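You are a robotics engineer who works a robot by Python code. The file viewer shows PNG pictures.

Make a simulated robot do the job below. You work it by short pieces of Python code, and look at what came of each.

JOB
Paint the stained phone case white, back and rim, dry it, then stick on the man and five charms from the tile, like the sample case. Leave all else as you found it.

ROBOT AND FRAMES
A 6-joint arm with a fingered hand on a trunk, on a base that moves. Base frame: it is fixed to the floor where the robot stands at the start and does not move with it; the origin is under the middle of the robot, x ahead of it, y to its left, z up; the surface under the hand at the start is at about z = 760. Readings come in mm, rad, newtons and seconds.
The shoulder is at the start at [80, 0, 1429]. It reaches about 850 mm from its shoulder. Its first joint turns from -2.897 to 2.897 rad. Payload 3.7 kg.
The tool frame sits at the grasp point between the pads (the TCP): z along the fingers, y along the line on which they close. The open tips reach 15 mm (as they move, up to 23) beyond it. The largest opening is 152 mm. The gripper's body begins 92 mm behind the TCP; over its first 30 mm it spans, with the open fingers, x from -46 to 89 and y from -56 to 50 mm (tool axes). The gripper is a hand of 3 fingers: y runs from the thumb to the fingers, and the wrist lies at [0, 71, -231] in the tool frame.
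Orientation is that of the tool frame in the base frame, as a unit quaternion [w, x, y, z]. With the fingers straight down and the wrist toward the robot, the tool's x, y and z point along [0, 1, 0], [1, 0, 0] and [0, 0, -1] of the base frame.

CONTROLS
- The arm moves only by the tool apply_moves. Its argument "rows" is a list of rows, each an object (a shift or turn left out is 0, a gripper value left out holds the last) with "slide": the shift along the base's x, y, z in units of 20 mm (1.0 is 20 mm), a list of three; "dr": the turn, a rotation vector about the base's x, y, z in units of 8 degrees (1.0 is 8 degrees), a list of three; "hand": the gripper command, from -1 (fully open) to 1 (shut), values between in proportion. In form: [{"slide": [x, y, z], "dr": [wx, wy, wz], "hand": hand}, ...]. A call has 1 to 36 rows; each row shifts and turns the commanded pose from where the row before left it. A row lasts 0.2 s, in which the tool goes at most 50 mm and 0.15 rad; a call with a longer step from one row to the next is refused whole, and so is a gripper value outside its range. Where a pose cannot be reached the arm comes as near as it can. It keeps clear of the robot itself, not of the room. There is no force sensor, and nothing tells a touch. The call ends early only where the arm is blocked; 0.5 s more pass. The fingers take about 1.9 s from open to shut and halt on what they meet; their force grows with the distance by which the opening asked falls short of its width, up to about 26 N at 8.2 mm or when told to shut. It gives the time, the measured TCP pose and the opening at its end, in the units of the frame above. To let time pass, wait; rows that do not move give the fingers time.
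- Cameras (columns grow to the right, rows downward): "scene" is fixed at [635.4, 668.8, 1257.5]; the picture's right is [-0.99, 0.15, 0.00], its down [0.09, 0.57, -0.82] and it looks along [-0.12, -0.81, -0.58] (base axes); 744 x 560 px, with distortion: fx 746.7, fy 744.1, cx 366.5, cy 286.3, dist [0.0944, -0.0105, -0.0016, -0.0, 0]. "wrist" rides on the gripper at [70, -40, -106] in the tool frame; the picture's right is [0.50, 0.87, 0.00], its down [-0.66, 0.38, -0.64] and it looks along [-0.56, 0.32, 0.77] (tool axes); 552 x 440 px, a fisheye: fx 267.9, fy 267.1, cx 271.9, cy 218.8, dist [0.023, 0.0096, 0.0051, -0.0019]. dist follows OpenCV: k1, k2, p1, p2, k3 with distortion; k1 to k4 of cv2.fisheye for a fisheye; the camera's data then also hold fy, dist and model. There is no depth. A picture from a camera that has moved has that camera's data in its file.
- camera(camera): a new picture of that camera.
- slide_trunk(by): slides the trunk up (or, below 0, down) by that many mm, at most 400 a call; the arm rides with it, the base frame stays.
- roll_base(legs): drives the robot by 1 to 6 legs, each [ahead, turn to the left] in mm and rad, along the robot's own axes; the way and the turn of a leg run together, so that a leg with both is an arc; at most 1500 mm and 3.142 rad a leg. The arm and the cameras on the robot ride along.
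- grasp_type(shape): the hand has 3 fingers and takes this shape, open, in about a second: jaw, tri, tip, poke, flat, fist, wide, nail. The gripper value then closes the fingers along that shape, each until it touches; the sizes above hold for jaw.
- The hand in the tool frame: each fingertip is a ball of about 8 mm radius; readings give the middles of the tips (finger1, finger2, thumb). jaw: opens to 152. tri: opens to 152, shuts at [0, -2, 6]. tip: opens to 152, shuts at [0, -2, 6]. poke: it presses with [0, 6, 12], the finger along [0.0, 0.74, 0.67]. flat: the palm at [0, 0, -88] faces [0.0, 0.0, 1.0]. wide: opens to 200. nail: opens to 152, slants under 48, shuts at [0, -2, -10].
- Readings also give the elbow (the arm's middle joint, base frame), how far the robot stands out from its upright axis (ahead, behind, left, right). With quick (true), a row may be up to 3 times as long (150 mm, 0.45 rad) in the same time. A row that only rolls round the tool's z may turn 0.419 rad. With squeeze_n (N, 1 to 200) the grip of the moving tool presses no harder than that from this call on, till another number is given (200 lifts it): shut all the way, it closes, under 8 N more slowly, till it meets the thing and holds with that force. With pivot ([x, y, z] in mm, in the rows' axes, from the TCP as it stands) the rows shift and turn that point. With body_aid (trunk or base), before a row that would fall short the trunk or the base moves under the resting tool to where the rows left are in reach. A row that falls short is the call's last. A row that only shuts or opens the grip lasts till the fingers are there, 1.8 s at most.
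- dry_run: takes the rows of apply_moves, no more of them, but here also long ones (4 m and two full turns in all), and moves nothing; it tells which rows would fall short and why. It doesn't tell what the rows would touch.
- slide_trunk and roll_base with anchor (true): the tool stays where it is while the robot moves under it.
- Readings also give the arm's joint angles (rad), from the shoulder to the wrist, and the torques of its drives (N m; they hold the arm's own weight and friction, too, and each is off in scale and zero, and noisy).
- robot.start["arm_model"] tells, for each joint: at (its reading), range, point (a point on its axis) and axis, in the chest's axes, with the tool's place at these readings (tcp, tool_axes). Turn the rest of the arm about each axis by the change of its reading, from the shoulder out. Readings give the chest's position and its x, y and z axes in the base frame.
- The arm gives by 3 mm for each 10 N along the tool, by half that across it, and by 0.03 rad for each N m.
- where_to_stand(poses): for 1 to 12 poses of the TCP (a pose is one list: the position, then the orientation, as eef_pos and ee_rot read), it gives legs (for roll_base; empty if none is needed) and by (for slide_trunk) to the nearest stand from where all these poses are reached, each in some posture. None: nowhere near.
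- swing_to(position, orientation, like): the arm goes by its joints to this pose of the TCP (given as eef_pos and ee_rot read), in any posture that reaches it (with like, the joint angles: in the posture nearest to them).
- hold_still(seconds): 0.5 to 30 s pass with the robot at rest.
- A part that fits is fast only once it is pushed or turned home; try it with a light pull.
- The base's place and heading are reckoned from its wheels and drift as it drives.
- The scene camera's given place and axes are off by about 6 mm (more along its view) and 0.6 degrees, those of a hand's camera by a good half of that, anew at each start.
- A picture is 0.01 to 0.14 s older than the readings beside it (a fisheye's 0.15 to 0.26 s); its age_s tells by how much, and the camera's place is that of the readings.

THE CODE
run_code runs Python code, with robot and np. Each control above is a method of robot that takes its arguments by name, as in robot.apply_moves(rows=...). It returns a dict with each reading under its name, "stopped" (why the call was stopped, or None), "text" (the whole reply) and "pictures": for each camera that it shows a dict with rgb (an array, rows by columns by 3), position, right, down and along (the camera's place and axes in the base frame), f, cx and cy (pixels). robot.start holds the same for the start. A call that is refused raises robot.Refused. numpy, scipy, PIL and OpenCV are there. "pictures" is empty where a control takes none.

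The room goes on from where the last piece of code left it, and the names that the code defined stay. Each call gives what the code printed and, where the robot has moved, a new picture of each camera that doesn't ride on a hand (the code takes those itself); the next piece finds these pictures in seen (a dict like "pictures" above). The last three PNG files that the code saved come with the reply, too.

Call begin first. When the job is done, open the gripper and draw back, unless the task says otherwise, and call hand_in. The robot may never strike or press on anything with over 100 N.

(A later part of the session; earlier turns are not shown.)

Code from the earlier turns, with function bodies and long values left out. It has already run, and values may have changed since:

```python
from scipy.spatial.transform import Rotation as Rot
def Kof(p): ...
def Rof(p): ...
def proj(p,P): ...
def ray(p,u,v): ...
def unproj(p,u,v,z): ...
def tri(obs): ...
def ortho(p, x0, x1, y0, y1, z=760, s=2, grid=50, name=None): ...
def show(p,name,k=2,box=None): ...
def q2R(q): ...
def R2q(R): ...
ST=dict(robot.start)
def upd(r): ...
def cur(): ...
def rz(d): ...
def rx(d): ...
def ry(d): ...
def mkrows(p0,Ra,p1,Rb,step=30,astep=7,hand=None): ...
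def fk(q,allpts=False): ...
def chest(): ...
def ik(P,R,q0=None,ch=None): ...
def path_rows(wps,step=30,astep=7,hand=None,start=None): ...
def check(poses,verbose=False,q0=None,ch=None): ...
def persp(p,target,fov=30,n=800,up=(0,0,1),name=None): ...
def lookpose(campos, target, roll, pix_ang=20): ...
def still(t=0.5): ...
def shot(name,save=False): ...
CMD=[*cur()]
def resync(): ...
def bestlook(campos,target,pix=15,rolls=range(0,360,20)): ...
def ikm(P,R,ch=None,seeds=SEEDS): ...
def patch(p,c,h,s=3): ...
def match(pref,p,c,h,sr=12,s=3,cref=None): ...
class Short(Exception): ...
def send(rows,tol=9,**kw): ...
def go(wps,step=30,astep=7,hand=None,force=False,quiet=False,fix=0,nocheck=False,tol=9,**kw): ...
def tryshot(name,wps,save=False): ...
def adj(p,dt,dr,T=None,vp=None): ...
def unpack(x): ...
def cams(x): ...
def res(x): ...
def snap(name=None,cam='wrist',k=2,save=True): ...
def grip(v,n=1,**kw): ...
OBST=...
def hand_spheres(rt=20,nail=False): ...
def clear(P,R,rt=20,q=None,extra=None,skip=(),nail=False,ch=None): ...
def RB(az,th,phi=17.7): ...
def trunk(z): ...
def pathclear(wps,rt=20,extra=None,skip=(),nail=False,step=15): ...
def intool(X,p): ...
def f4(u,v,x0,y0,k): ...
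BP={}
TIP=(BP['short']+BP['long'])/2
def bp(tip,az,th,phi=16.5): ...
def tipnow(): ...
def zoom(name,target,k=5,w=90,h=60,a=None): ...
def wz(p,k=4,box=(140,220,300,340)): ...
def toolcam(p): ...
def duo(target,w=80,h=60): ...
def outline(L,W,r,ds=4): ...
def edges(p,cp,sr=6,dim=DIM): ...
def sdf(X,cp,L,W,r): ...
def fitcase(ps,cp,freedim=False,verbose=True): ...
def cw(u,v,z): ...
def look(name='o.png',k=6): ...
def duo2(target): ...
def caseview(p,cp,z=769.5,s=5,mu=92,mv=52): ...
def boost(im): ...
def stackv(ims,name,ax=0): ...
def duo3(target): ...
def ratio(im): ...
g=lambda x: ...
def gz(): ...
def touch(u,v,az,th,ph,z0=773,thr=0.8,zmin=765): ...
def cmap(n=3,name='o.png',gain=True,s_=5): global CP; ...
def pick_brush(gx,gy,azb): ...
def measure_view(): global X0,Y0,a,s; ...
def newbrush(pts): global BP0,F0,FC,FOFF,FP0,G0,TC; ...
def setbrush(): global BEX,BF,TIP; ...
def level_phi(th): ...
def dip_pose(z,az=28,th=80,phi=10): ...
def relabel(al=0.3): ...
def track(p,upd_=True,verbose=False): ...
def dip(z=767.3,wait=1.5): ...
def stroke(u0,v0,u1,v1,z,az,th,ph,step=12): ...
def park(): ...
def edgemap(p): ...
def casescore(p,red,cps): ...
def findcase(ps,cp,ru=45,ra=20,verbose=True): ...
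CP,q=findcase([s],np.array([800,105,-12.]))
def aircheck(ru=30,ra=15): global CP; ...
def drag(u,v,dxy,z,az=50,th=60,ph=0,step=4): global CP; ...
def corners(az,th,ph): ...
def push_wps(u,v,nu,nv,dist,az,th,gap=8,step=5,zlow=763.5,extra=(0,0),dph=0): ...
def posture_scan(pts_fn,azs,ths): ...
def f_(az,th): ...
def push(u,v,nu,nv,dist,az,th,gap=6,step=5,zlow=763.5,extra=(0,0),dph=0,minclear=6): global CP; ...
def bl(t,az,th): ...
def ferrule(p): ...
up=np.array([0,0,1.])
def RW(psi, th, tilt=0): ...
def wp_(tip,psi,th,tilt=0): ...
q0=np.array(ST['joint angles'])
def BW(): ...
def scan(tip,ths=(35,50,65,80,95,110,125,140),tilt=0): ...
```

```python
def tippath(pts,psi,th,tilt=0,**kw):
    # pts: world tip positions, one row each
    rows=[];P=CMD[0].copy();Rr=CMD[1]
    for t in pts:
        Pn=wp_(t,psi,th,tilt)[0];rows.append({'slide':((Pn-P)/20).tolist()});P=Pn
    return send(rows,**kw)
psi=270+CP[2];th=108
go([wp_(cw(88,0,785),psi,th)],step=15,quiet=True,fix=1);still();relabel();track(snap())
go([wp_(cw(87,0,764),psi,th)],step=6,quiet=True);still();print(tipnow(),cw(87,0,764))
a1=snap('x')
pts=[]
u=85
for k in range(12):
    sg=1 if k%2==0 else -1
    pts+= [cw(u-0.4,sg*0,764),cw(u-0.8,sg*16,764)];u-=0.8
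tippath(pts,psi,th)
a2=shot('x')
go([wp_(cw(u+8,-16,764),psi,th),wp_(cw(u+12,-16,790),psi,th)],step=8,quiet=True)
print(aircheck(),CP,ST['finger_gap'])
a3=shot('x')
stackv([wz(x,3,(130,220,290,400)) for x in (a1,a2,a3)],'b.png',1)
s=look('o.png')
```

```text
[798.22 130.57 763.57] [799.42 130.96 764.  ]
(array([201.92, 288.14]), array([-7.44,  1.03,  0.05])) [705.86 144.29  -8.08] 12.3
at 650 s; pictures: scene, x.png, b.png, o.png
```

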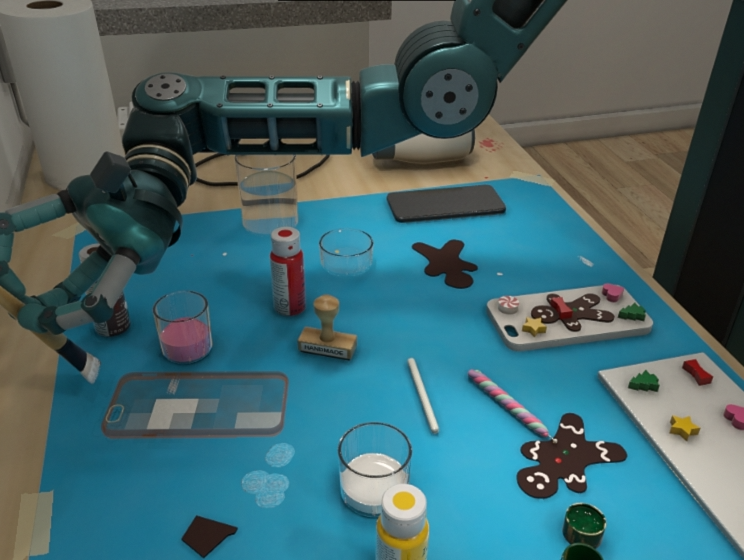

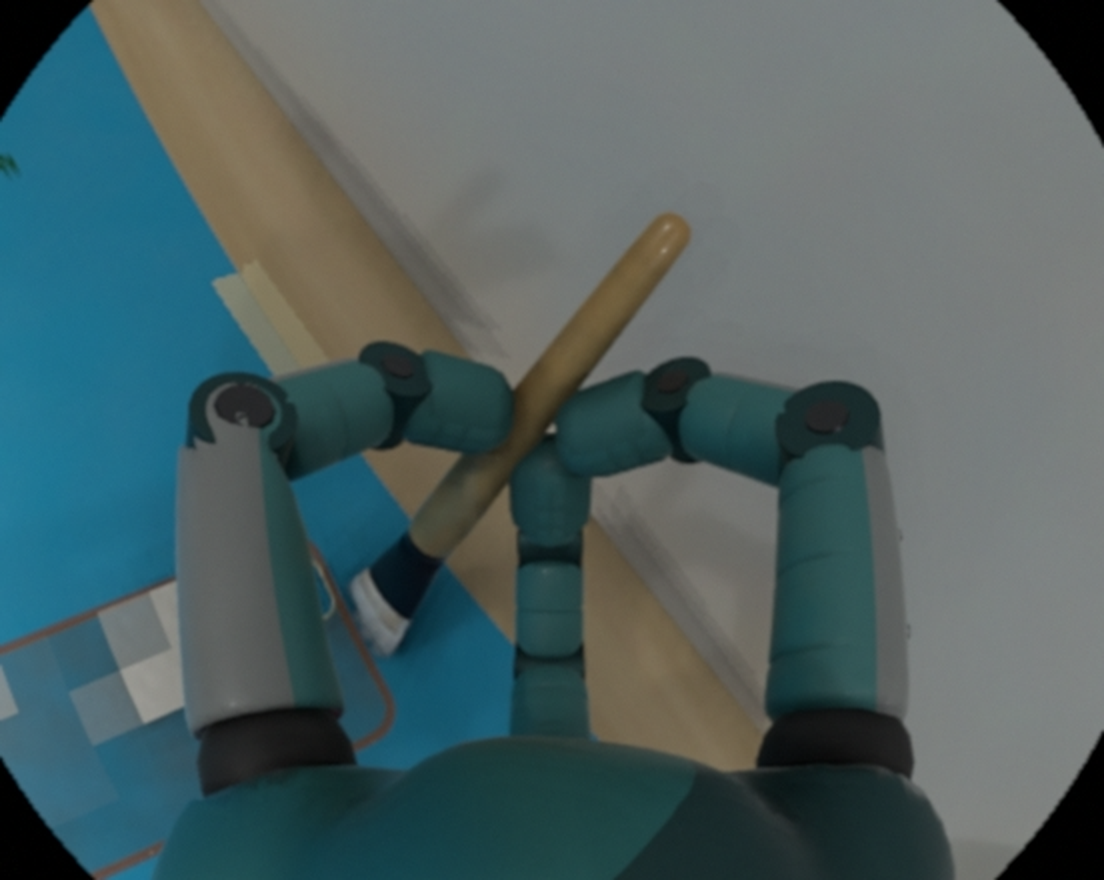

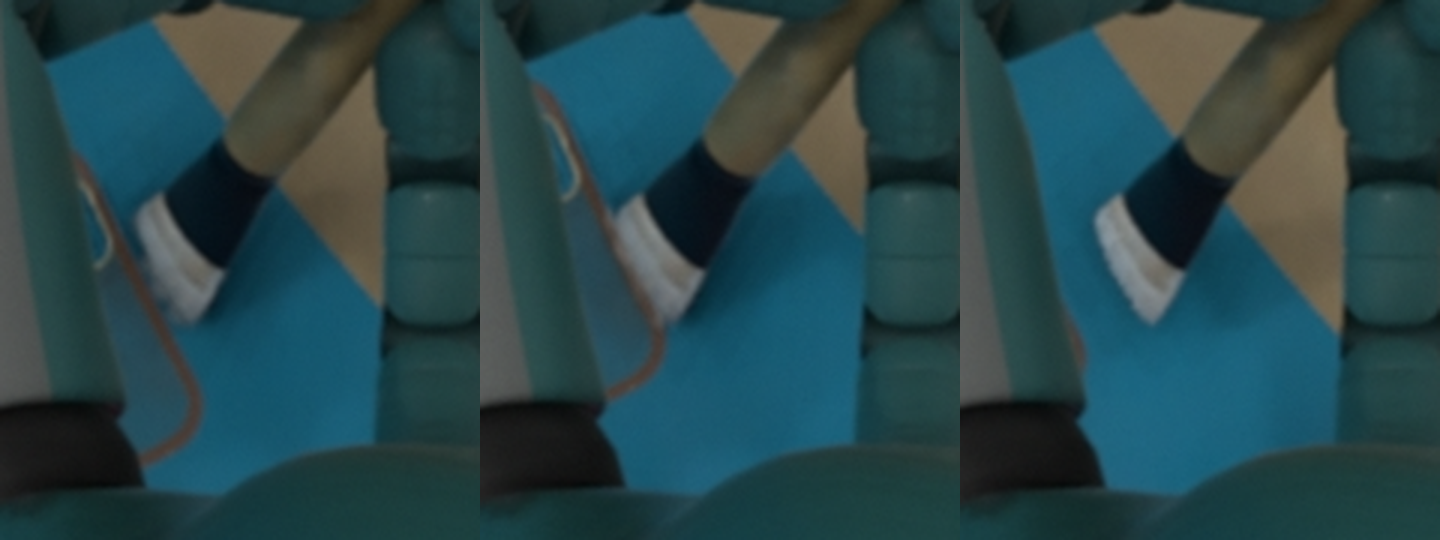

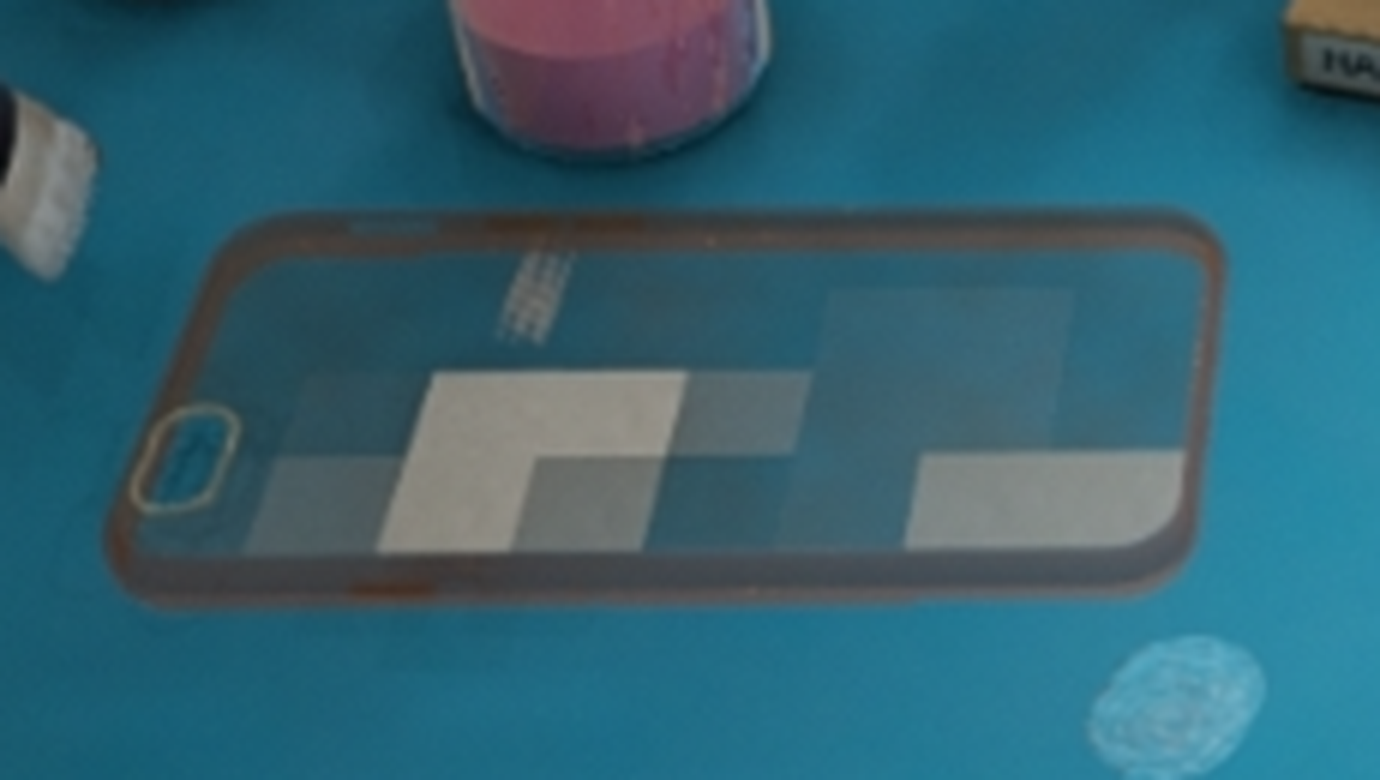

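```python
def fer(n=2):
    return np.mean([ferrule(snap())[0] for i in range(n)],0)
def probe(u,v,psi,th,z0=773,zmin=766,thr=0.7,dz=0.6):
    go([wp_(cw(u,v,z0+5),psi,th)],step=20,fix=1,quiet=True);still();relabel();track(snap())
    go([wp_(cw(u,v,z0),psi,th)],step=3,quiet=True);still();f0=fer()
    z=z0
    while z>zmin:
        z-=dz;go([wp_(cw(u,v,z),psi,th)],step=3,quiet=True);still();f=fer()
        print('%.1f'%z,tipnow()[2].round(1),f-f0)
        if np.linalg.norm(f-f0)>thr: break
    return z,f0
psi=270+CP[2];th=135
print(pathclear([wp_(cw(-19,0,778),psi,th),wp_(cw(-19,-25,769),psi,th),wp_(cw(-19,25,769),psi,th)],12,BEX,nail=True))
z,f0=probe(-19,0,psi,th)
a=snap('x');show(a,'b.png',5,(130,220,290,400))
```

```text
((np.float64(-9.0), 'pinkg', 14, array([765., 137., 831.])), np.float64(0.0), array([ 0.01,  0.38,  0.  ,  1.19,  1.28, -1.55,  0.7 ]))
772.4 770.5 [-0.04  0.04]
771.8 771.1 [-0.13  0.28]
771.2 771.1 [-0.12  0.26]
770.6 769.5 [-0.56  1.27]
at 658 s; pictures: scene, x.png, b.png
```

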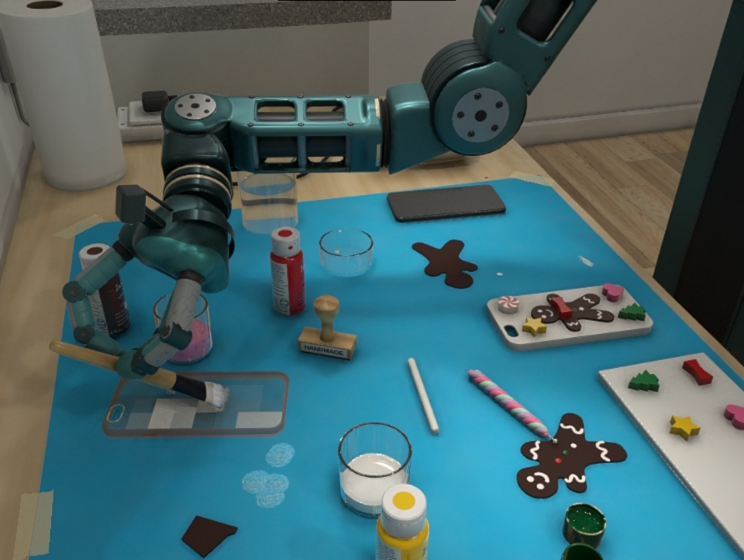

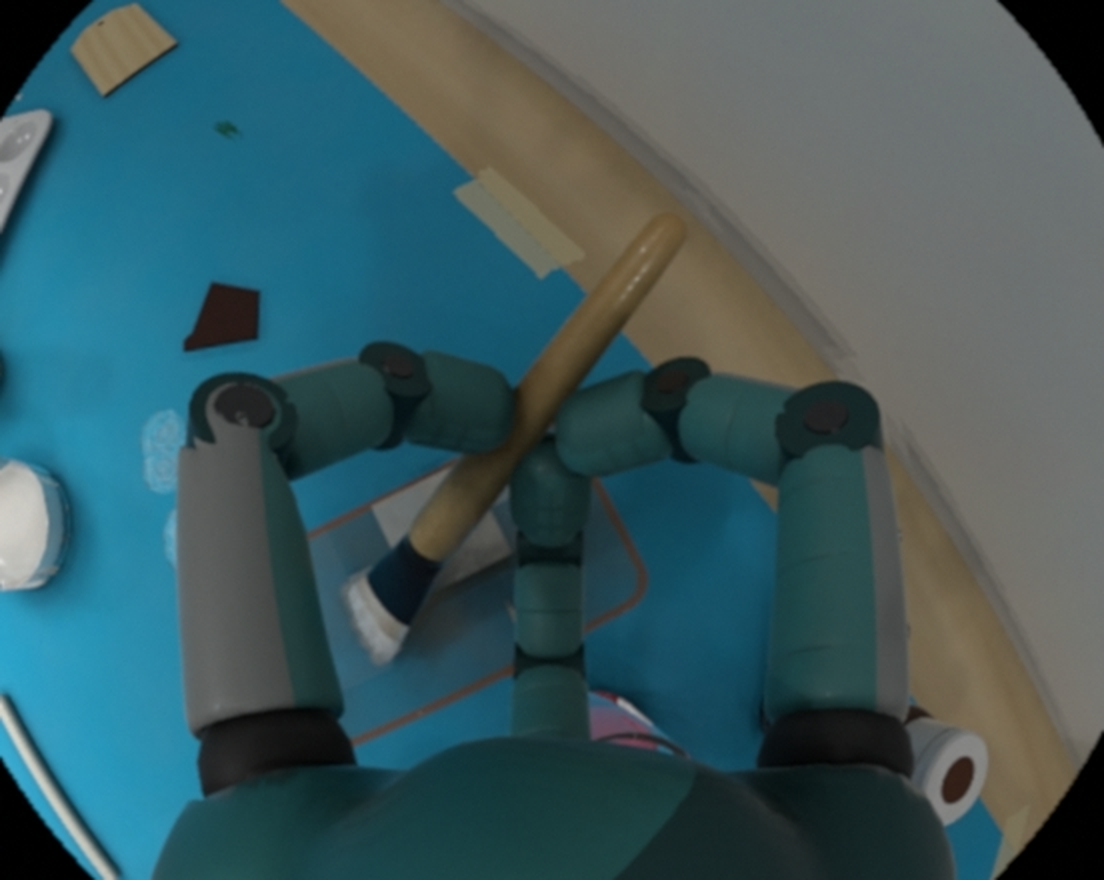

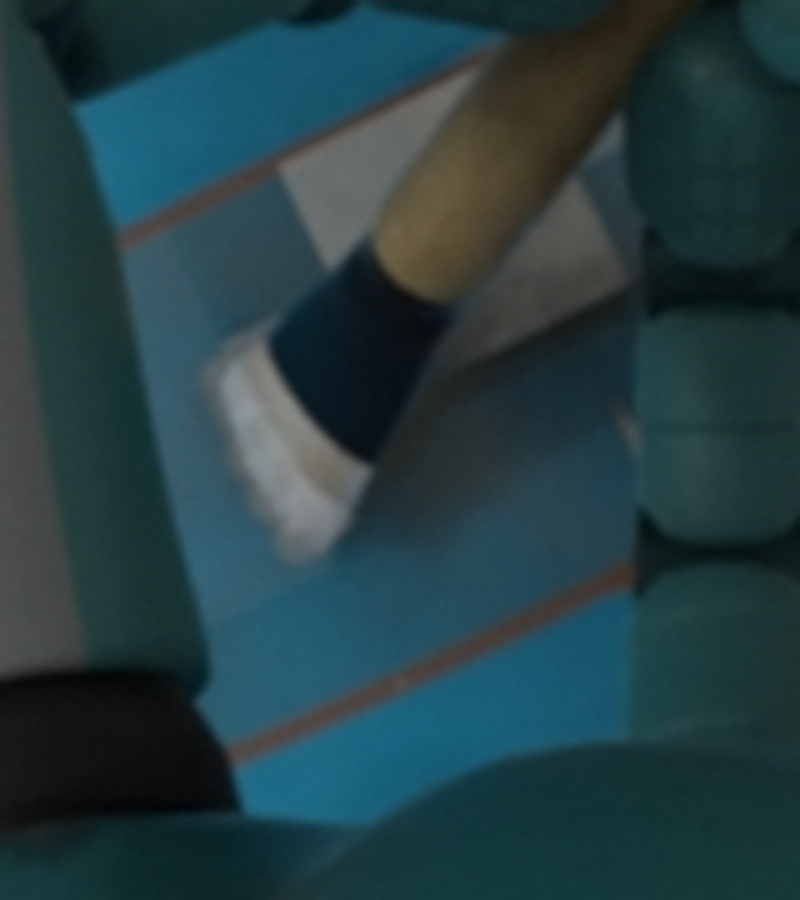

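```python
print(pathclear([wp_(cw(-19,0,769),psi,th),wp_(cw(-19,25,769),psi,th)],12,BEX,nail=True)[0])
pts=[]
for k in range(4): pts+=[cw(-19,12,770.4),cw(-19,24,770.4),cw(-19,12,770.4),cw(-19,0,770.4)]
tippath(pts,psi,th);still();print(fer()-f0,tipnow())
go([wp_(cw(-19,10,782),psi,th),wp_(cw(40,30,810),psi,th)],step=12,quiet=True)
print(aircheck(),CP,ST['finger_gap'])
s=look('o.png')
```

```text
(np.float64(12.9), 'pinkg', 13, array([768., 161., 831.]))
[-0.63  1.78] [686.6  147.21 767.66]
(array([202.58, 290.15]), array([-2.11, -9.64,  2.3 ])) [703.75 134.64  -5.78] 12.3
at 665 s; pictures: scene, o.png
```

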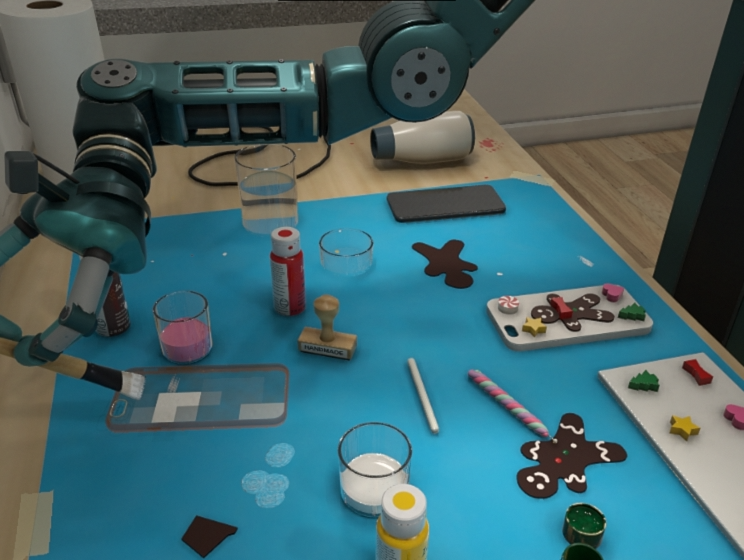

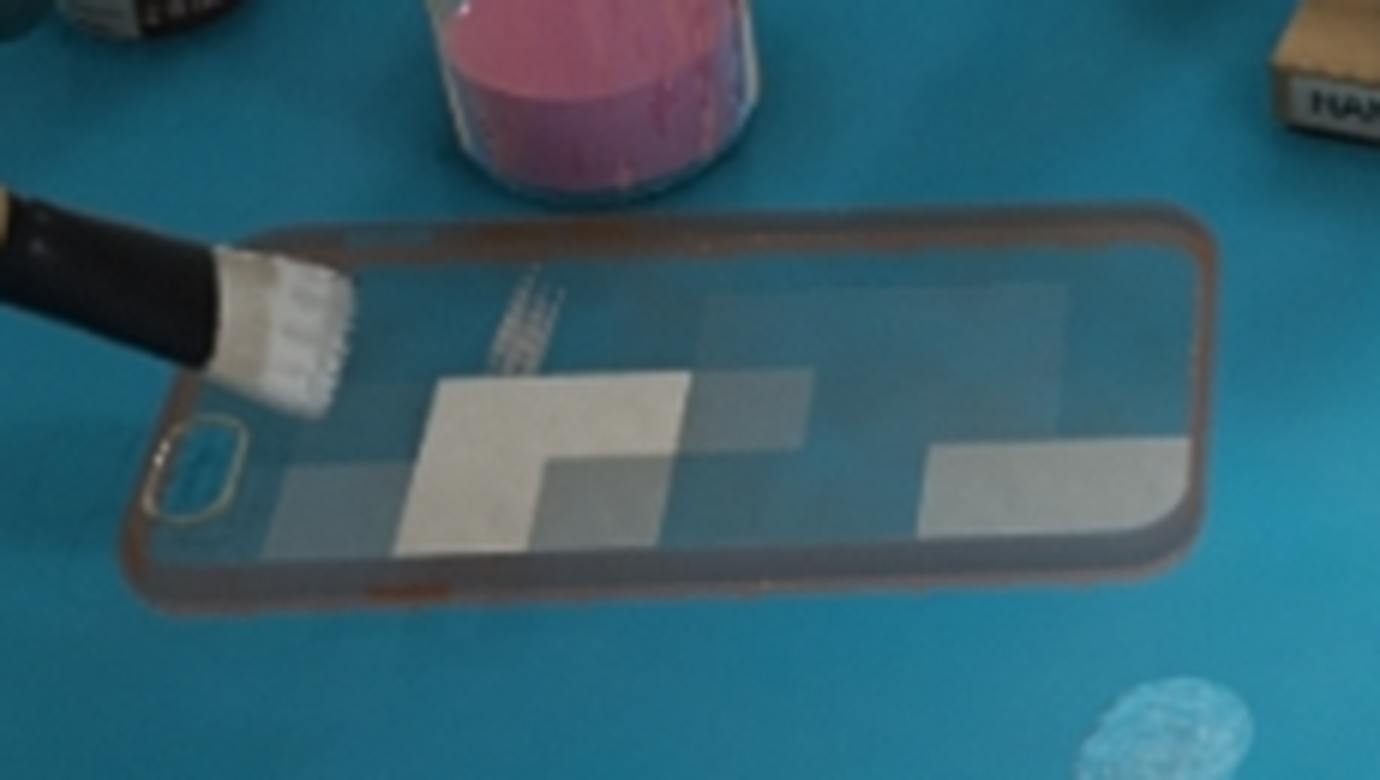

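```python
dip()
psi=275+CP[2];th=120
wp=[wp_(cw(-5,-5,825),psi,th),wp_(cw(-5,-5,769),psi,th),wp_(cw(-5,40,769),psi,th)]
print(pathclear(wp,12,BEX,nail=True))
go(wp[:1],step=25,quiet=True)
z,f0=probe(-5,-5,psi,th)
go([wp_(cw(-5,-5,z-1),psi,th)],step=3,quiet=True);still();print(fer()-f0)
E=cw(-5,35,z-1)
go([wp_(E,psi,th)],step=4,quiet=True);still();print(fer()-f0,tipnow())
go([wp_(E+[0,0,12],psi,th),wp_(E+[50,0,50],psi,th)],step=12,quiet=True)
CP=CP+[0,20,0];print(aircheck(),CP,ST['finger_gap'])
s=look('o.png')
```

```text
((np.float64(9.4), 'pinkg', 14, array([758., 155., 849.])), np.float64(0.0), array([ 0.  ,  0.33,  0.  ,  1.26,  1.28, -1.58,  0.43]))
772.4 773.1 [ 0.06 -0.06]
771.8 770.6 [-1.21  0.73]
[-1.22  1.3 ]
[-2.5   0.68] [700.98 169.96 769.6 ]
Traceback (most recent call last):
  File "code108", line 11, in <module>
    CP=CP+[0,20,0];print(aircheck(),CP,ST['finger_gap'])
                         ~~~~~~~~^^
  File "code88", line 5, in aircheck
    if ST['finger_gap']<GAPMIN: raise Exception('grip is slipping: gap %.1f'%ST['finger_gap'])
                                ^^^^^^^^^^^^^^^^^^^^^^^^^^^^^^^^^^^^^^^^^^^^^^^^^^^^^^^^^^^^^^
Exception: grip is slipping: gap 11.4
at 689 s; pictures: scene
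```

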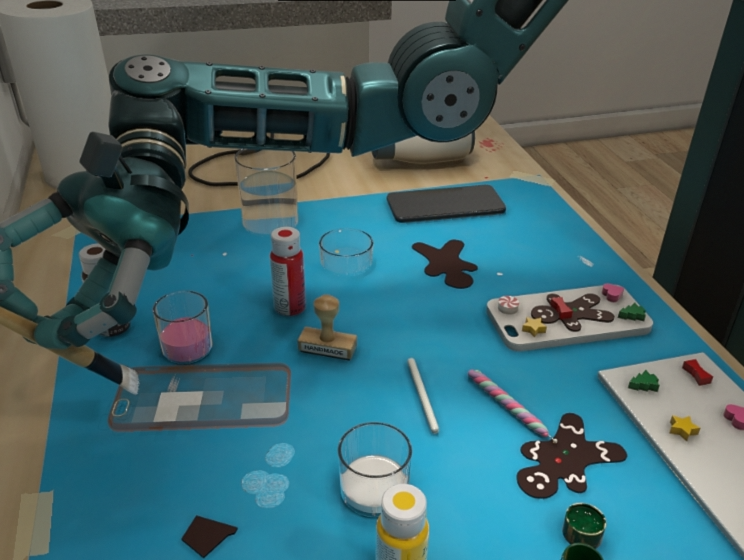

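```python
CP,q=findcase([snap(cam='scene')],CP,30,15)
print(ST['finger_gap'],ST['fingertips'],tipnow(),cur()[0])
w=snap('x');show(w,'b.png',4,(140,80,380,340))
s=snap('last_s',cam='scene',save=False);show(s,'o.png',4,(0,240,320,460))
```

```text
case [702.01 134.06  -5.97] score 0.90
11.4 [[8.6, 5.1, -12.8], [-6.7, 3.5, -9.8], [0.5, -18.6, -9.3]] [750.98 171.97 821.43] [813.5 195.7 900.5]
at 689 s; pictures: x.png, b.png, o.png
```

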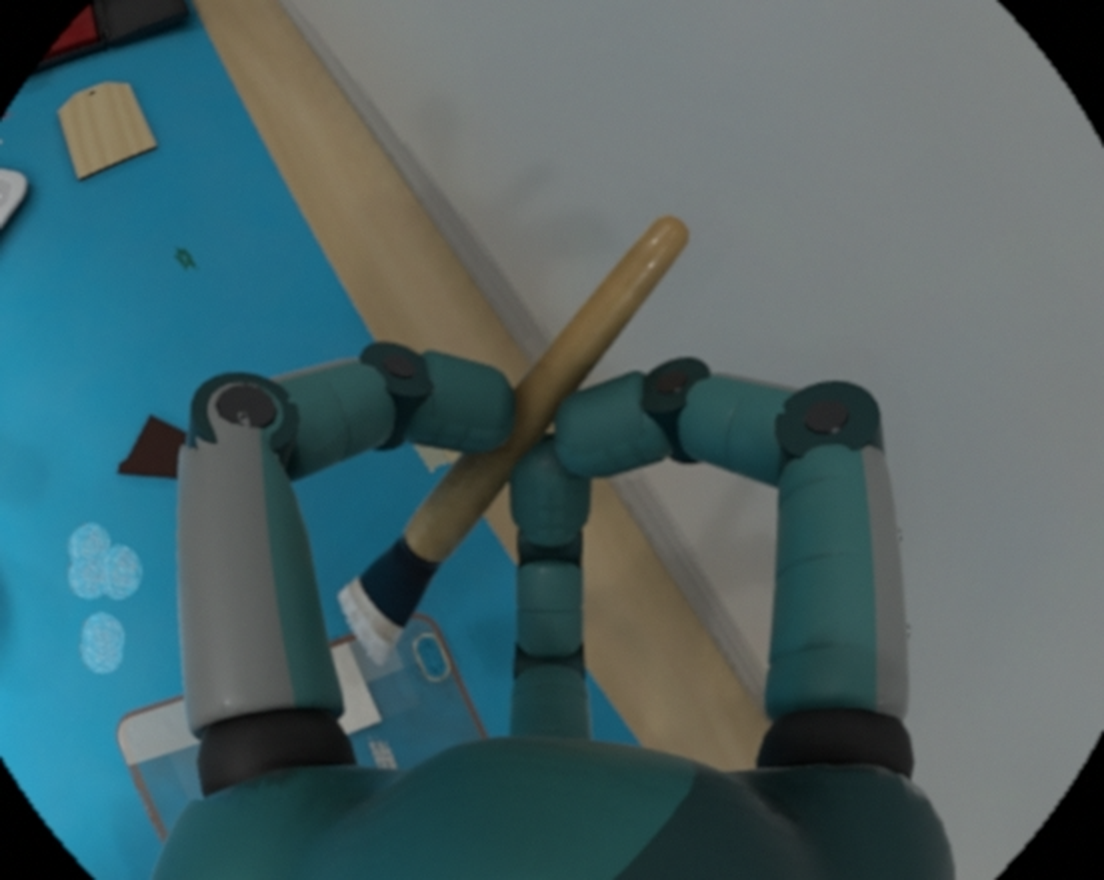

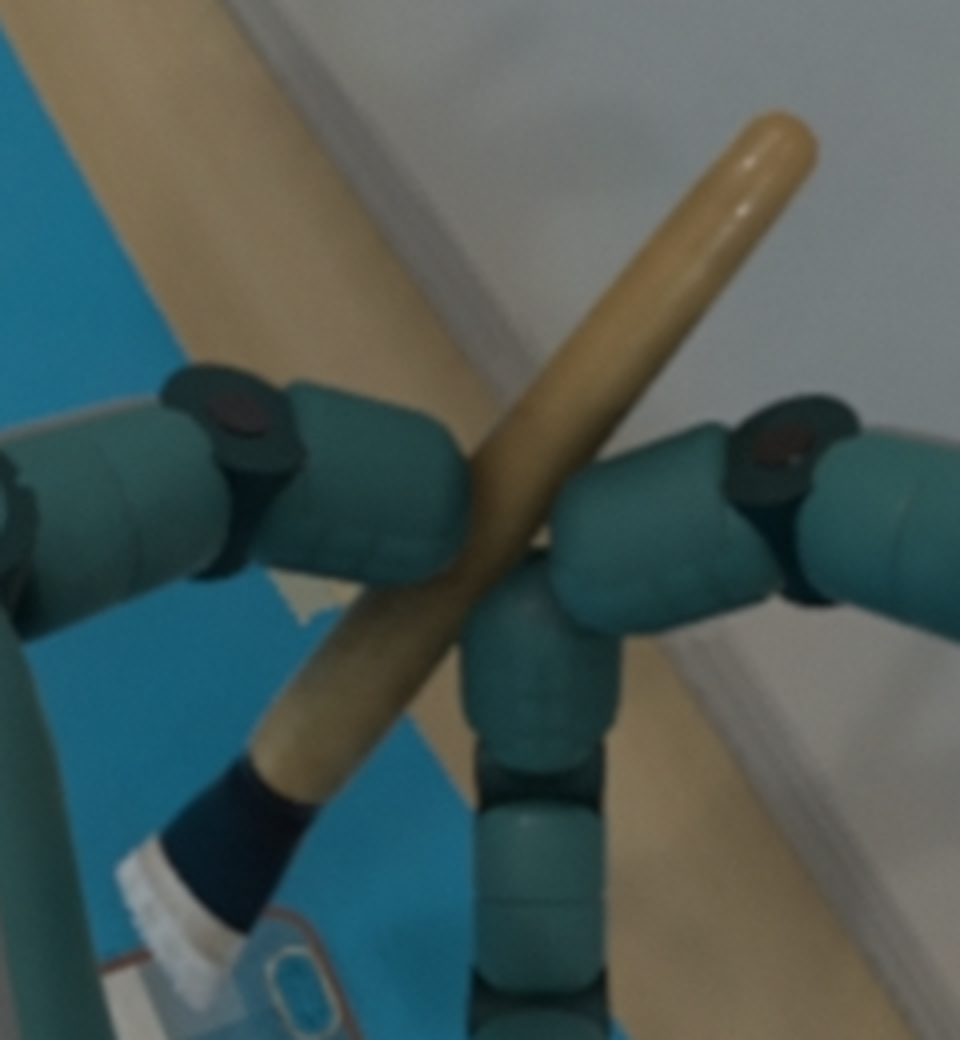

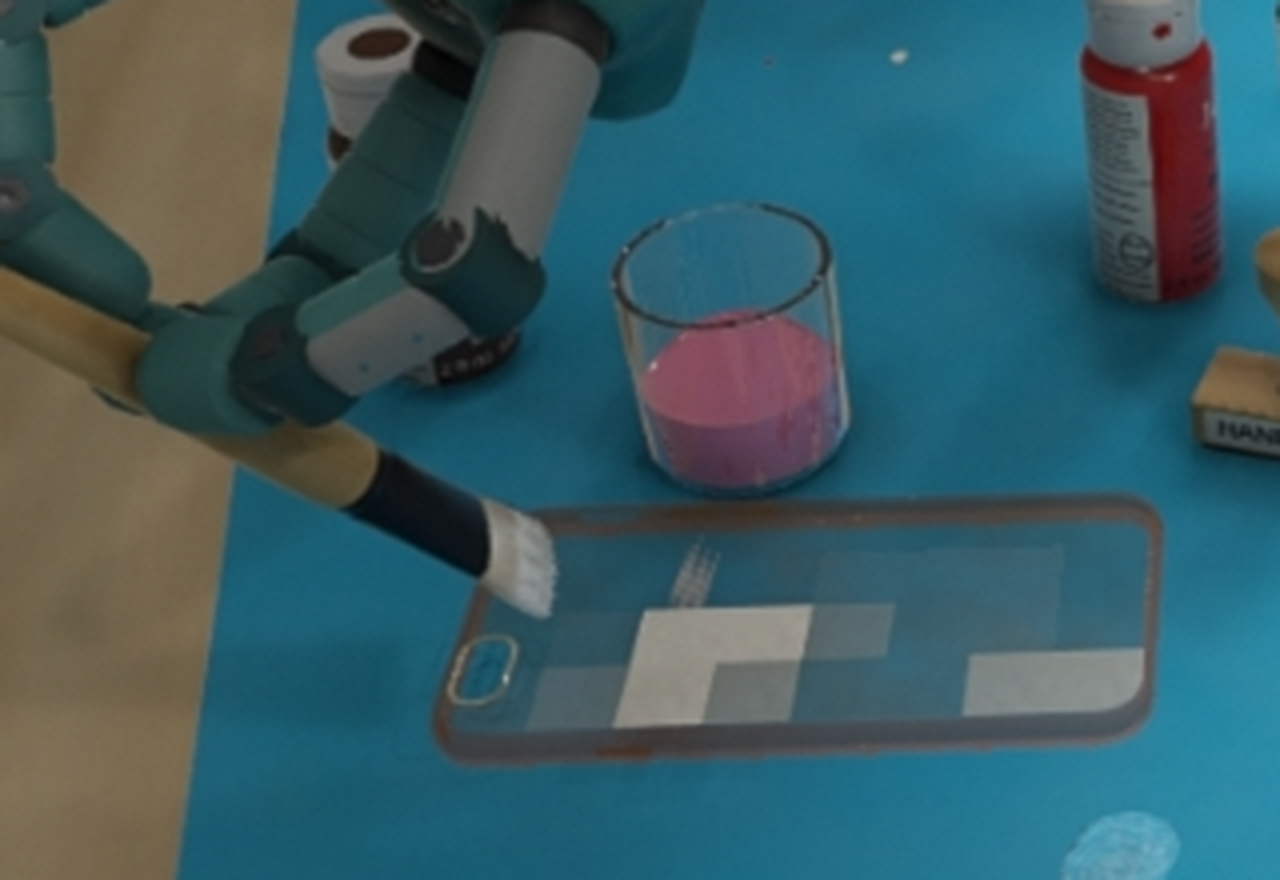

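```python
try: print(track(snap(),verbose=True))
except Exception as e: print(e)
OBST['stamp']=(581,79,15,822);OBST['stampb']=(581,79,36,783)
def zp(x,y,z,az,th=0,ph=0): return np.array([x,y,z],float),RB(az,th,ph)
for ph in [0,15,25]:
    print('ph',ph)
    q=np.array(ST['joint angles'])
    for w_ in [zp(750,200,810,40,5,ph),zp(720,210,800,65,3,ph),zp(690,215,800,90,3,ph),zp(665,200,800,115,3,ph),zp(650,190,800,135,3,ph),zp(635,170,795,155,3,ph),zp(628,157,790,174,0,ph),zp(628,157,772,174,0,ph)]:
        q,e=ik(*w_,q);print(w_[0],round(e,1),q,clear(*w_,12,q,BEX,nail=True),w_[1][:,2])
```

```text
ferrule [198.98 291.04] 821 tip moved in hand [-0.    0.07 -0.06]
brush lost or moved: [198.98 291.04] 821 [-0.    0.07 -0.06]
ph 0
[750. 200. 810.] 0.0 [-0.26  0.78  0.    0.81  0.68 -1.8   1.18] (np.float64(59.7), 'pinkg', 14) [ 0.07  0.06 -1.  ]
[720. 210. 800.] 0.0 [-0.33  0.85  0.    0.63  0.53 -1.94  0.82] (np.float64(63.5), 'pinkg', 22) [ 0.02  0.05 -1.  ]
[690. 215. 800.] 9.2 [-0.4   0.94  0.    0.41  0.32 -2.01  0.41] (np.float64(55.1), 'pinkg', 22) [ 0.    0.05 -1.  ]
[665. 200. 800.] 18.7 [-0.45  1.09  0.    0.03  0.05 -1.9  -0.02] (np.float64(37.6), 'pinkg', 22) [-0.02  0.05 -1.  ]
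[650. 190. 800.] 28.6 [-0.49  1.08  0.    0.03 -0.16 -1.91 -0.31] (np.float64(23.8), 'whiteg', 27) [-0.04  0.04 -1.  ]
[635. 170. 795.] 44.0 [-0.52  1.05  0.    0.03 -0.36 -1.86 -0.61] (np.float64(29.8), 'pinkg', 22) [-0.05  0.02 -1.  ]
[628. 157. 790.] 62.7 [-0.57  1.02  0.    0.03 -0.53 -1.77 -0.82] (np.float64(23.3), 'stampb', 20) [ 0.  0. -1.]
[628. 157. 772.] 56.7 [-0.57  0.99  0.    0.03 -0.53 -1.73 -0.8 ] (np.float64(16.3), 'stampb', 20) [ 0.  0. -1.]
ph 15
[750. 200. 810.] 0.0 [-0.28  0.87  0.    0.61  0.58 -1.85  0.92] (np.float64(54.9), 'pinkg', 22) [ 0.07  0.06 -1.  ]
[720. 210. 800.] 0.0 [-0.35  0.96  0.    0.4   0.38 -1.93  0.54] (np.float64(46.9), 'pinkg', 22) [ 0.02  0.05 -1.  ]
[690. 215. 800.] 7.4 [-0.43  0.98  0.    0.33  0.16 -2.01  0.16] (np.float64(44.8), 'pinkg', 22) [ 0.    0.05 -1.  ]
[665. 200. 800.] 22.1 [-0.48  1.    0.    0.24 -0.11 -2.01 -0.25] (np.float64(33.1), 'whiteg', 27) [-0.02  0.05 -1.  ]
[650. 190. 800.] 34.9 [-0.52  0.96  0.    0.3  -0.31 -2.01 -0.57] (np.float64(27.0), 'whiteg', 27) [-0.04  0.04 -1.  ]
[635. 170. 795.] 46.1 [-0.52  0.52  0.    1.12 -0.56 -2.01 -1.13] (np.float64(36.0), 'stamp', 19) [-0.05  0.02 -1.  ]
[628. 157. 790.] 10.1 [-0.58  0.35  0.    1.49 -0.71 -2.01 -1.43] (np.float64(25.1), 'stampb', 27) [ 0.  0. -1.]
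[628. 157. 772.] 0.0 [-0.58  0.35  0.    1.43 -0.7  -2.   -1.38] (np.float64(22.5), 'stampb', 20) [ 0.  0. -1.]
ph 25
[750. 200. 810.] 0.0 [-0.29  0.96  0.    0.44  0.49 -1.85  0.73] (np.float64(43.4), 'pinkg', 22) [ 0.07  0.06 -1.  ]
[720. 210. 800.] 1.6 [-0.37  1.03  0.    0.24  0.28 -1.88  0.35] (np.float64(39.1), 'pinkg', 22) [ 0.02  0.05 -1.  ]
[690. 215. 800.] 5.4 [-0.45  1.11  0.    0.03  0.05 -1.84 -0.01] (np.float64(43.0), 'pinkg', 22) [ 0.    0.05 -1.  ]
[665. 200. 800.] 22.4 [-0.5   1.09  0.    0.03 -0.2  -1.86 -0.37] (np.float64(30.3), 'whiteg', 27) [-0.02  0.05 -1.  ]
[650. 190. 800.] 37.3 [-0.55  1.07  0.    0.03 -0.38 -1.82 -0.66] (np.float64(32.7), 'whiteg', 27) [-0.04  0.04 -1.  ]
[635. 170. 795.] 57.3 [-0.57  1.04  0.    0.03 -0.54 -1.73 -0.94] (np.float64(39.6), 'stampb', 20) [-0.05  0.02 -1.  ]
[628. 157. 790.] 78.8 [-0.61  1.01  0.    0.03 -0.68 -1.62 -1.13] (np.float64(16.1), 'stampb', 27) [ 0.  0. -1.]
[628. 157. 772.] 72.6 [-0.61  0.98  0.    0.03 -0.68 -1.57 -1.1 ] (np.float64(14.1), 'stampb', 27) [ 0.  0. -1.]
at 689 s; pictures: none, as the robot has not moved
```

```python
def RL(az,pitch=0,roll=0,flip=False):
    # tool x toward az (handle end), pitch>0: handle end up; roll about the brush axis
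    R=RB(az,pitch,0)@rx(roll)
    return R@rz(180) if flip else R
c0,Rc0=chest()
def chz(z): return (np.array([c0[0],c0[1],z]),Rc0)
def ikbest(P,R,ch,n=8,seed=None):
    sols=[]
    for k in range(n):
        s=np.array([-0.4,0.4,0,1.3,0,-1.5,0])+np.random.randn(7)*[.2,.2,0,.3,1,.4,2]
        q,e=ik(P,R,s,ch)
        if e<0.5 and not any(np.abs(q-x).max()<0.05 for x in sols): sols.append(q)
    return sols
for flip in [False,True]:
  for zc in [1230,1290,1360]:
    for az in [160,175,190]:
        out=[]
        for roll in [-25,0,25]:
            s=ikbest(np.array([628,157,772.]),RL(az,0,roll,flip),chz(zc),4)
            out.append('%d: %s'%(roll,[tuple(np.round(q[[3,4,5,6]],2).tolist()) for q in s]))
        print(flip,zc,az,' | '.join(out))
```

```text
False 1230 160 -25: [] | 0: [] | 25: []
False 1230 175 -25: [] | 0: [] | 25: []
False 1230 190 -25: [] | 0: [] | 25: []
False 1290 160 -25: [] | 0: [] | 25: []
False 1290 175 -25: [(1.63, -0.26, -1.97, -1.23)] | 0: [] | 25: []
False 1290 190 -25: [(1.59, -0.27, -1.89, -1.49)] | 0: [(1.43, -0.7, -2.0, -1.39)] | 25: []
False 1360 160 -25: [(1.41, -0.2, -1.78, -0.9)] | 0: [(0.95, -0.46, -1.97, -0.75)] | 25: []
False 1360 175 -25: [(1.38, -0.24, -1.71, -1.17)] | 0: [(1.05, -0.57, -1.89, -0.99)] | 25: []
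False 1360 190 -25: [(1.34, -0.26, -1.64, -1.42)] | 0: [(1.14, -0.65, -1.78, -1.21)] | 25: []
True 1230 160 -25: [(1.91, 1.03, -1.42, 2.06)] | 0: [(1.9, 0.55, -1.63, 2.36)] | 25: [(1.63, 0.18, -1.82, 2.46)]
True 1230 175 -25: [(1.76, 1.13, -1.64, 1.91)] | 0: [(1.83, 0.67, -1.76, 2.14)] | 25: [(1.66, 0.23, -1.88, 2.23)]
True 1230 190 -25: [(1.59, 1.19, -1.85, 1.77)] | 0: [(1.76, 0.74, -1.89, 1.93)] | 25: [(1.69, 0.27, -1.95, 2.01)]
True 1290 160 -25: [(1.7, 1.07, -1.3, 1.86)] | 0: [(1.73, 0.56, -1.44, 2.24)] | 25: [(1.45, 0.18, -1.62, 2.42)]
True 1290 175 -25: [(1.55, 1.13, -1.55, 1.71)] | 0: [(1.66, 0.65, -1.59, 2.01)] | 25: [(1.49, 0.22, -1.68, 2.19)]
True 1290 190 -25: [(1.37, 1.14, -1.76, 1.55)] | 0: [(1.59, 0.71, -1.73, 1.79)] | 25: [(1.52, 0.25, -1.75, 1.95)]
True 1360 160 -25: [(1.4, 1.15, -1.18, 1.61)] | 0: [(1.47, 0.59, -1.22, 2.09)] | 25: [(1.18, 0.18, -1.35, 2.37)]
True 1360 175 -25: [(1.24, 1.15, -1.43, 1.45)] | 0: [(1.4, 0.67, -1.38, 1.84)] | 25: [(1.22, 0.22, -1.41, 2.13)]
True 1360 190 -25: [(1.02, 1.11, -1.63, 1.28)] | 0: [(1.32, 0.7, -1.53, 1.62)] | 25: [(1.26, 0.25, -1.49, 1.88)]
at 689 s; pictures: none, as the robot has not moved
```

```python
path=[((745,200,835),30,30,0),((715,200,820),45,15,-8),((690,200,815),65,5,-15),((675,200,815),90,0,-20),((660,195,815),115,-3,-20),((648,185,815),135,-3,-20),((636,172,808),155,-3,-15),((628,160,795),174,0,-5),((628,160,772),174,0,0)]
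for zc in [1340,1360]:
    q=np.array(ST['joint angles']);print(zc)
    for P,az,pi,ro in path:
        R=RL(az,pi,ro);q,e=ik(P,R,q,chz(zc));print(P,az,round(e,1),q,clear(np.array(P,float),R,12,q,BEX,nail=True,ch=chz(zc)),'tip',P+R@TIP)
```

```text
1340
(745, 200, 835) 30 0.0 [-0.2   0.36  0.    1.35  0.82 -1.51  1.08] (np.float64(60.2), 'pinkg', 14) tip [652.63 169.2  799.74]
(715, 200, 820) 45 0.0 [-0.3   0.46  0.    1.24  0.62 -1.74  1.1 ] (np.float64(62.7), 'stampb', 22) tip [628.57 144.27 807.85]
(690, 200, 815) 65 0.0 [-0.41  0.49  0.    1.22  0.4  -1.92  0.92] (np.float64(47.7), 'stampb', 22) tip [626.27 118.43 817.75]
(675, 200, 815) 90 8.0 [-0.48  0.43  0.    1.29  0.17 -2.01  0.54] (np.float64(46.1), 'whiteg', 19) tip [650.8   99.76 824.45]
(660, 195, 815) 115 22.9 [-0.5   0.35  0.    1.37 -0.04 -2.01  0.06] (np.float64(38.0), 'whiteg', 27) tip [680.16  94.49 829.69]
(648, 185, 815) 135 21.4 [-0.47  0.29  0.    1.48 -0.17 -2.01 -0.37] (np.float64(25.5), 'whiteg', 27) tip [701.32  97.45 829.69]
(636, 172, 808) 155 15.4 [-0.47  0.29  0.    1.47 -0.34 -2.01 -0.77] (np.float64(24.5), 'stamp', 19) tip [716.34 108.84 824.76]
(628, 160, 795) 174 2.8 [-0.53  0.37  0.    1.32 -0.54 -2.01 -1.1 ] (np.float64(23.2), 'stamp', 19) tip [725.51 128.71 810.4 ]
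(628, 160, 772) 174 0.0 [-0.57  0.42  0.    1.13 -0.58 -1.97 -1.01] (np.float64(18.0), 'stampb', 19) tip [725.65 130.12 789.16]
1360
(745, 200, 835) 30 0.0 [-0.2   0.37  0.    1.27  0.83 -1.45  1.03] (np.float64(60.2), 'pinkg', 14) tip [652.63 169.2  799.74]
(715, 200, 820) 45 0.0 [-0.3   0.46  0.    1.16  0.61 -1.67  1.06] (np.float64(62.7), 'stampb', 22) tip [628.57 144.27 807.85]
(690, 200, 815) 65 0.0 [-0.41  0.49  0.    1.14  0.39 -1.85  0.89] (np.float64(47.7), 'stampb', 22) tip [626.27 118.43 817.75]
(675, 200, 815) 90 0.0 [-0.48  0.44  0.    1.23  0.17 -1.97  0.52] (np.float64(46.1), 'whiteg', 19) tip [650.8   99.76 824.45]
(660, 195, 815) 115 8.5 [-0.5   0.37  0.    1.3  -0.03 -2.01  0.06] (np.float64(38.0), 'whiteg', 27) tip [680.16  94.49 829.69]
(648, 185, 815) 135 7.9 [-0.48  0.31  0.    1.41 -0.17 -2.01 -0.35] (np.float64(25.5), 'whiteg', 27) tip [701.32  97.45 829.69]
(636, 172, 808) 155 1.9 [-0.48  0.31  0.    1.4  -0.33 -2.01 -0.74] (np.float64(24.5), 'stamp', 19) tip [716.34 108.84 824.76]
(628, 160, 795) 174 0.0 [-0.53  0.37  0.    1.24 -0.52 -1.95 -1.05] (np.float64(23.2), 'stamp', 19) tip [725.51 128.71 810.4 ]
(628, 160, 772) 174 0.0 [-0.57  0.43  0.    1.03 -0.56 -1.89 -0.96] (np.float64(18.0), 'stampb', 19) tip [725.65 130.12 789.16]
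at 689 s; pictures: none, as the robot has not moved
```

```python
R1=RL(40,0,0)
wp=[(np.array([790,215,850.]),RL(30,32,0)),(np.array([772,222,800.]),RL(40,8,0)),(np.array([768,226,775.]),R1),(np.array([768,226,762.5]),R1,4)]
print(pathclear(wp,12,BEX,nail=True))
for w_ in wp: print(w_[0]+w_[1]@TIP)
go(wp[:3],step=20);a=shot('x');print(ST['finger_gap'])
show(a,'b.png',4,(140,80,380,340))
s=snap('last_s',cam='scene',save=False);show(s,'o.png',4,(0,300,320,520))
```

```text
((np.float64(45.7), 'wall', 4, array([768., 226., 775.])), np.float64(23.5), array([-0.31,  0.98,  0.  ,  0.24,  0.64, -1.45,  1.02]))
[698.75 184.84 811.43]
[681.59 171.6  803.04]
[678.67 176.51 792.16]
[678.67 176.51 779.66]
Traceback (most recent call last):
  File "code113", line 5, in <module>
    go(wp[:3],step=20);a=shot('x');print(ST['finger_gap'])
    ~~^^^^^^^^^^^^^^^^
  File "code31", line 9, in go
    if 'would fall short' in d and not force: raise Exception(d['would fall short'])
                                              ^^^^^^^^^^^^^^^^^^^^^^^^^^^^^^^^^^^^^^
Exception: row 10, 11 (row 10: the arm is stretched; short by 9.0 mm and 0.052 rad; the last pose is in reach with the trunk moved by -100.0 mm; with body_aid the robot looks for a place from which the rows are in reach)
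at 689 s; pictures: scene
```

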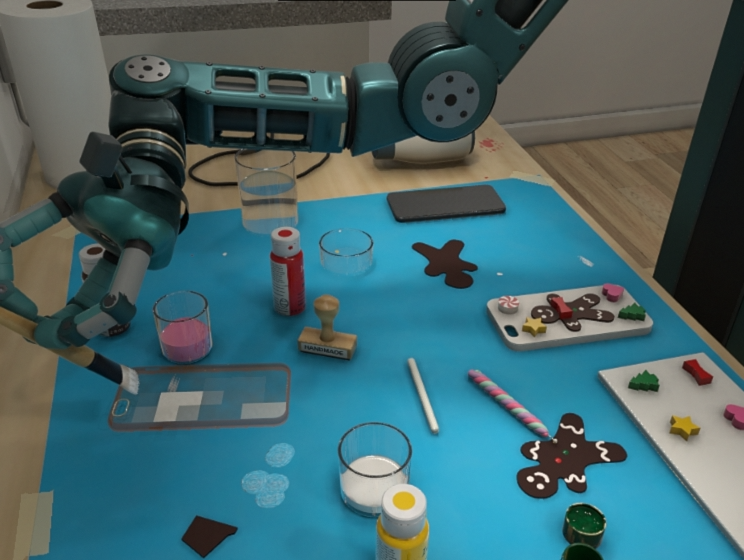

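```python
R1=RL(36,0,0)
P1=cw(-50,12,0)-R1@TIP;P1[2]=762.5
print(P1,ik(P1,R1,np.array([-0.3,0.8,0,0.7,.6,-1.6,1.])),ik(P1-[0,0,6],R1,np.array([-0.3,0.8,0,0.7,.6,-1.6,1.])))
wp=[(np.array([770,205,850.]),RL(28,32,0)),(P1+[5,0,38],RL(36,8,0)),(P1+[0,0,10],R1),(P1,R1,4)]
print(pathclear(wp,12,BEX,nail=True))
go(wp[:3],step=20);a=shot('x');print(ST['finger_gap'])
show(a,'b.png',4,(140,80,380,340))
s=snap('last_s',cam='scene',save=False);show(s,'o.png',4,(40,300,360,520))
```

```text
[746.09 194.33 762.5 ] (array([-0.26,  0.96,  0.  ,  0.24,  0.65, -1.49,  1.05]), np.float64(3.1451887594753565)) (array([-0.26,  0.95,  0.  ,  0.24,  0.65, -1.48,  1.05]), np.float64(5.116785260280837))
((np.float64(50.4), 'pinkg', 14, array([749., 194., 787.])), np.float64(3.1), array([-0.26,  0.96,  0.  ,  0.24,  0.65, -1.49,  1.05]))
t 691.9 at [746.6 194.5 772.4] err [ 0.51  0.17 -0.1 ] aerr [-0.07 -0.14  0.25] gap 11.2 q [-0.26  0.97  0.    0.25  0.64 -1.52  1.07]
11.6
at 692 s; pictures: scene, b.png, o.png
```

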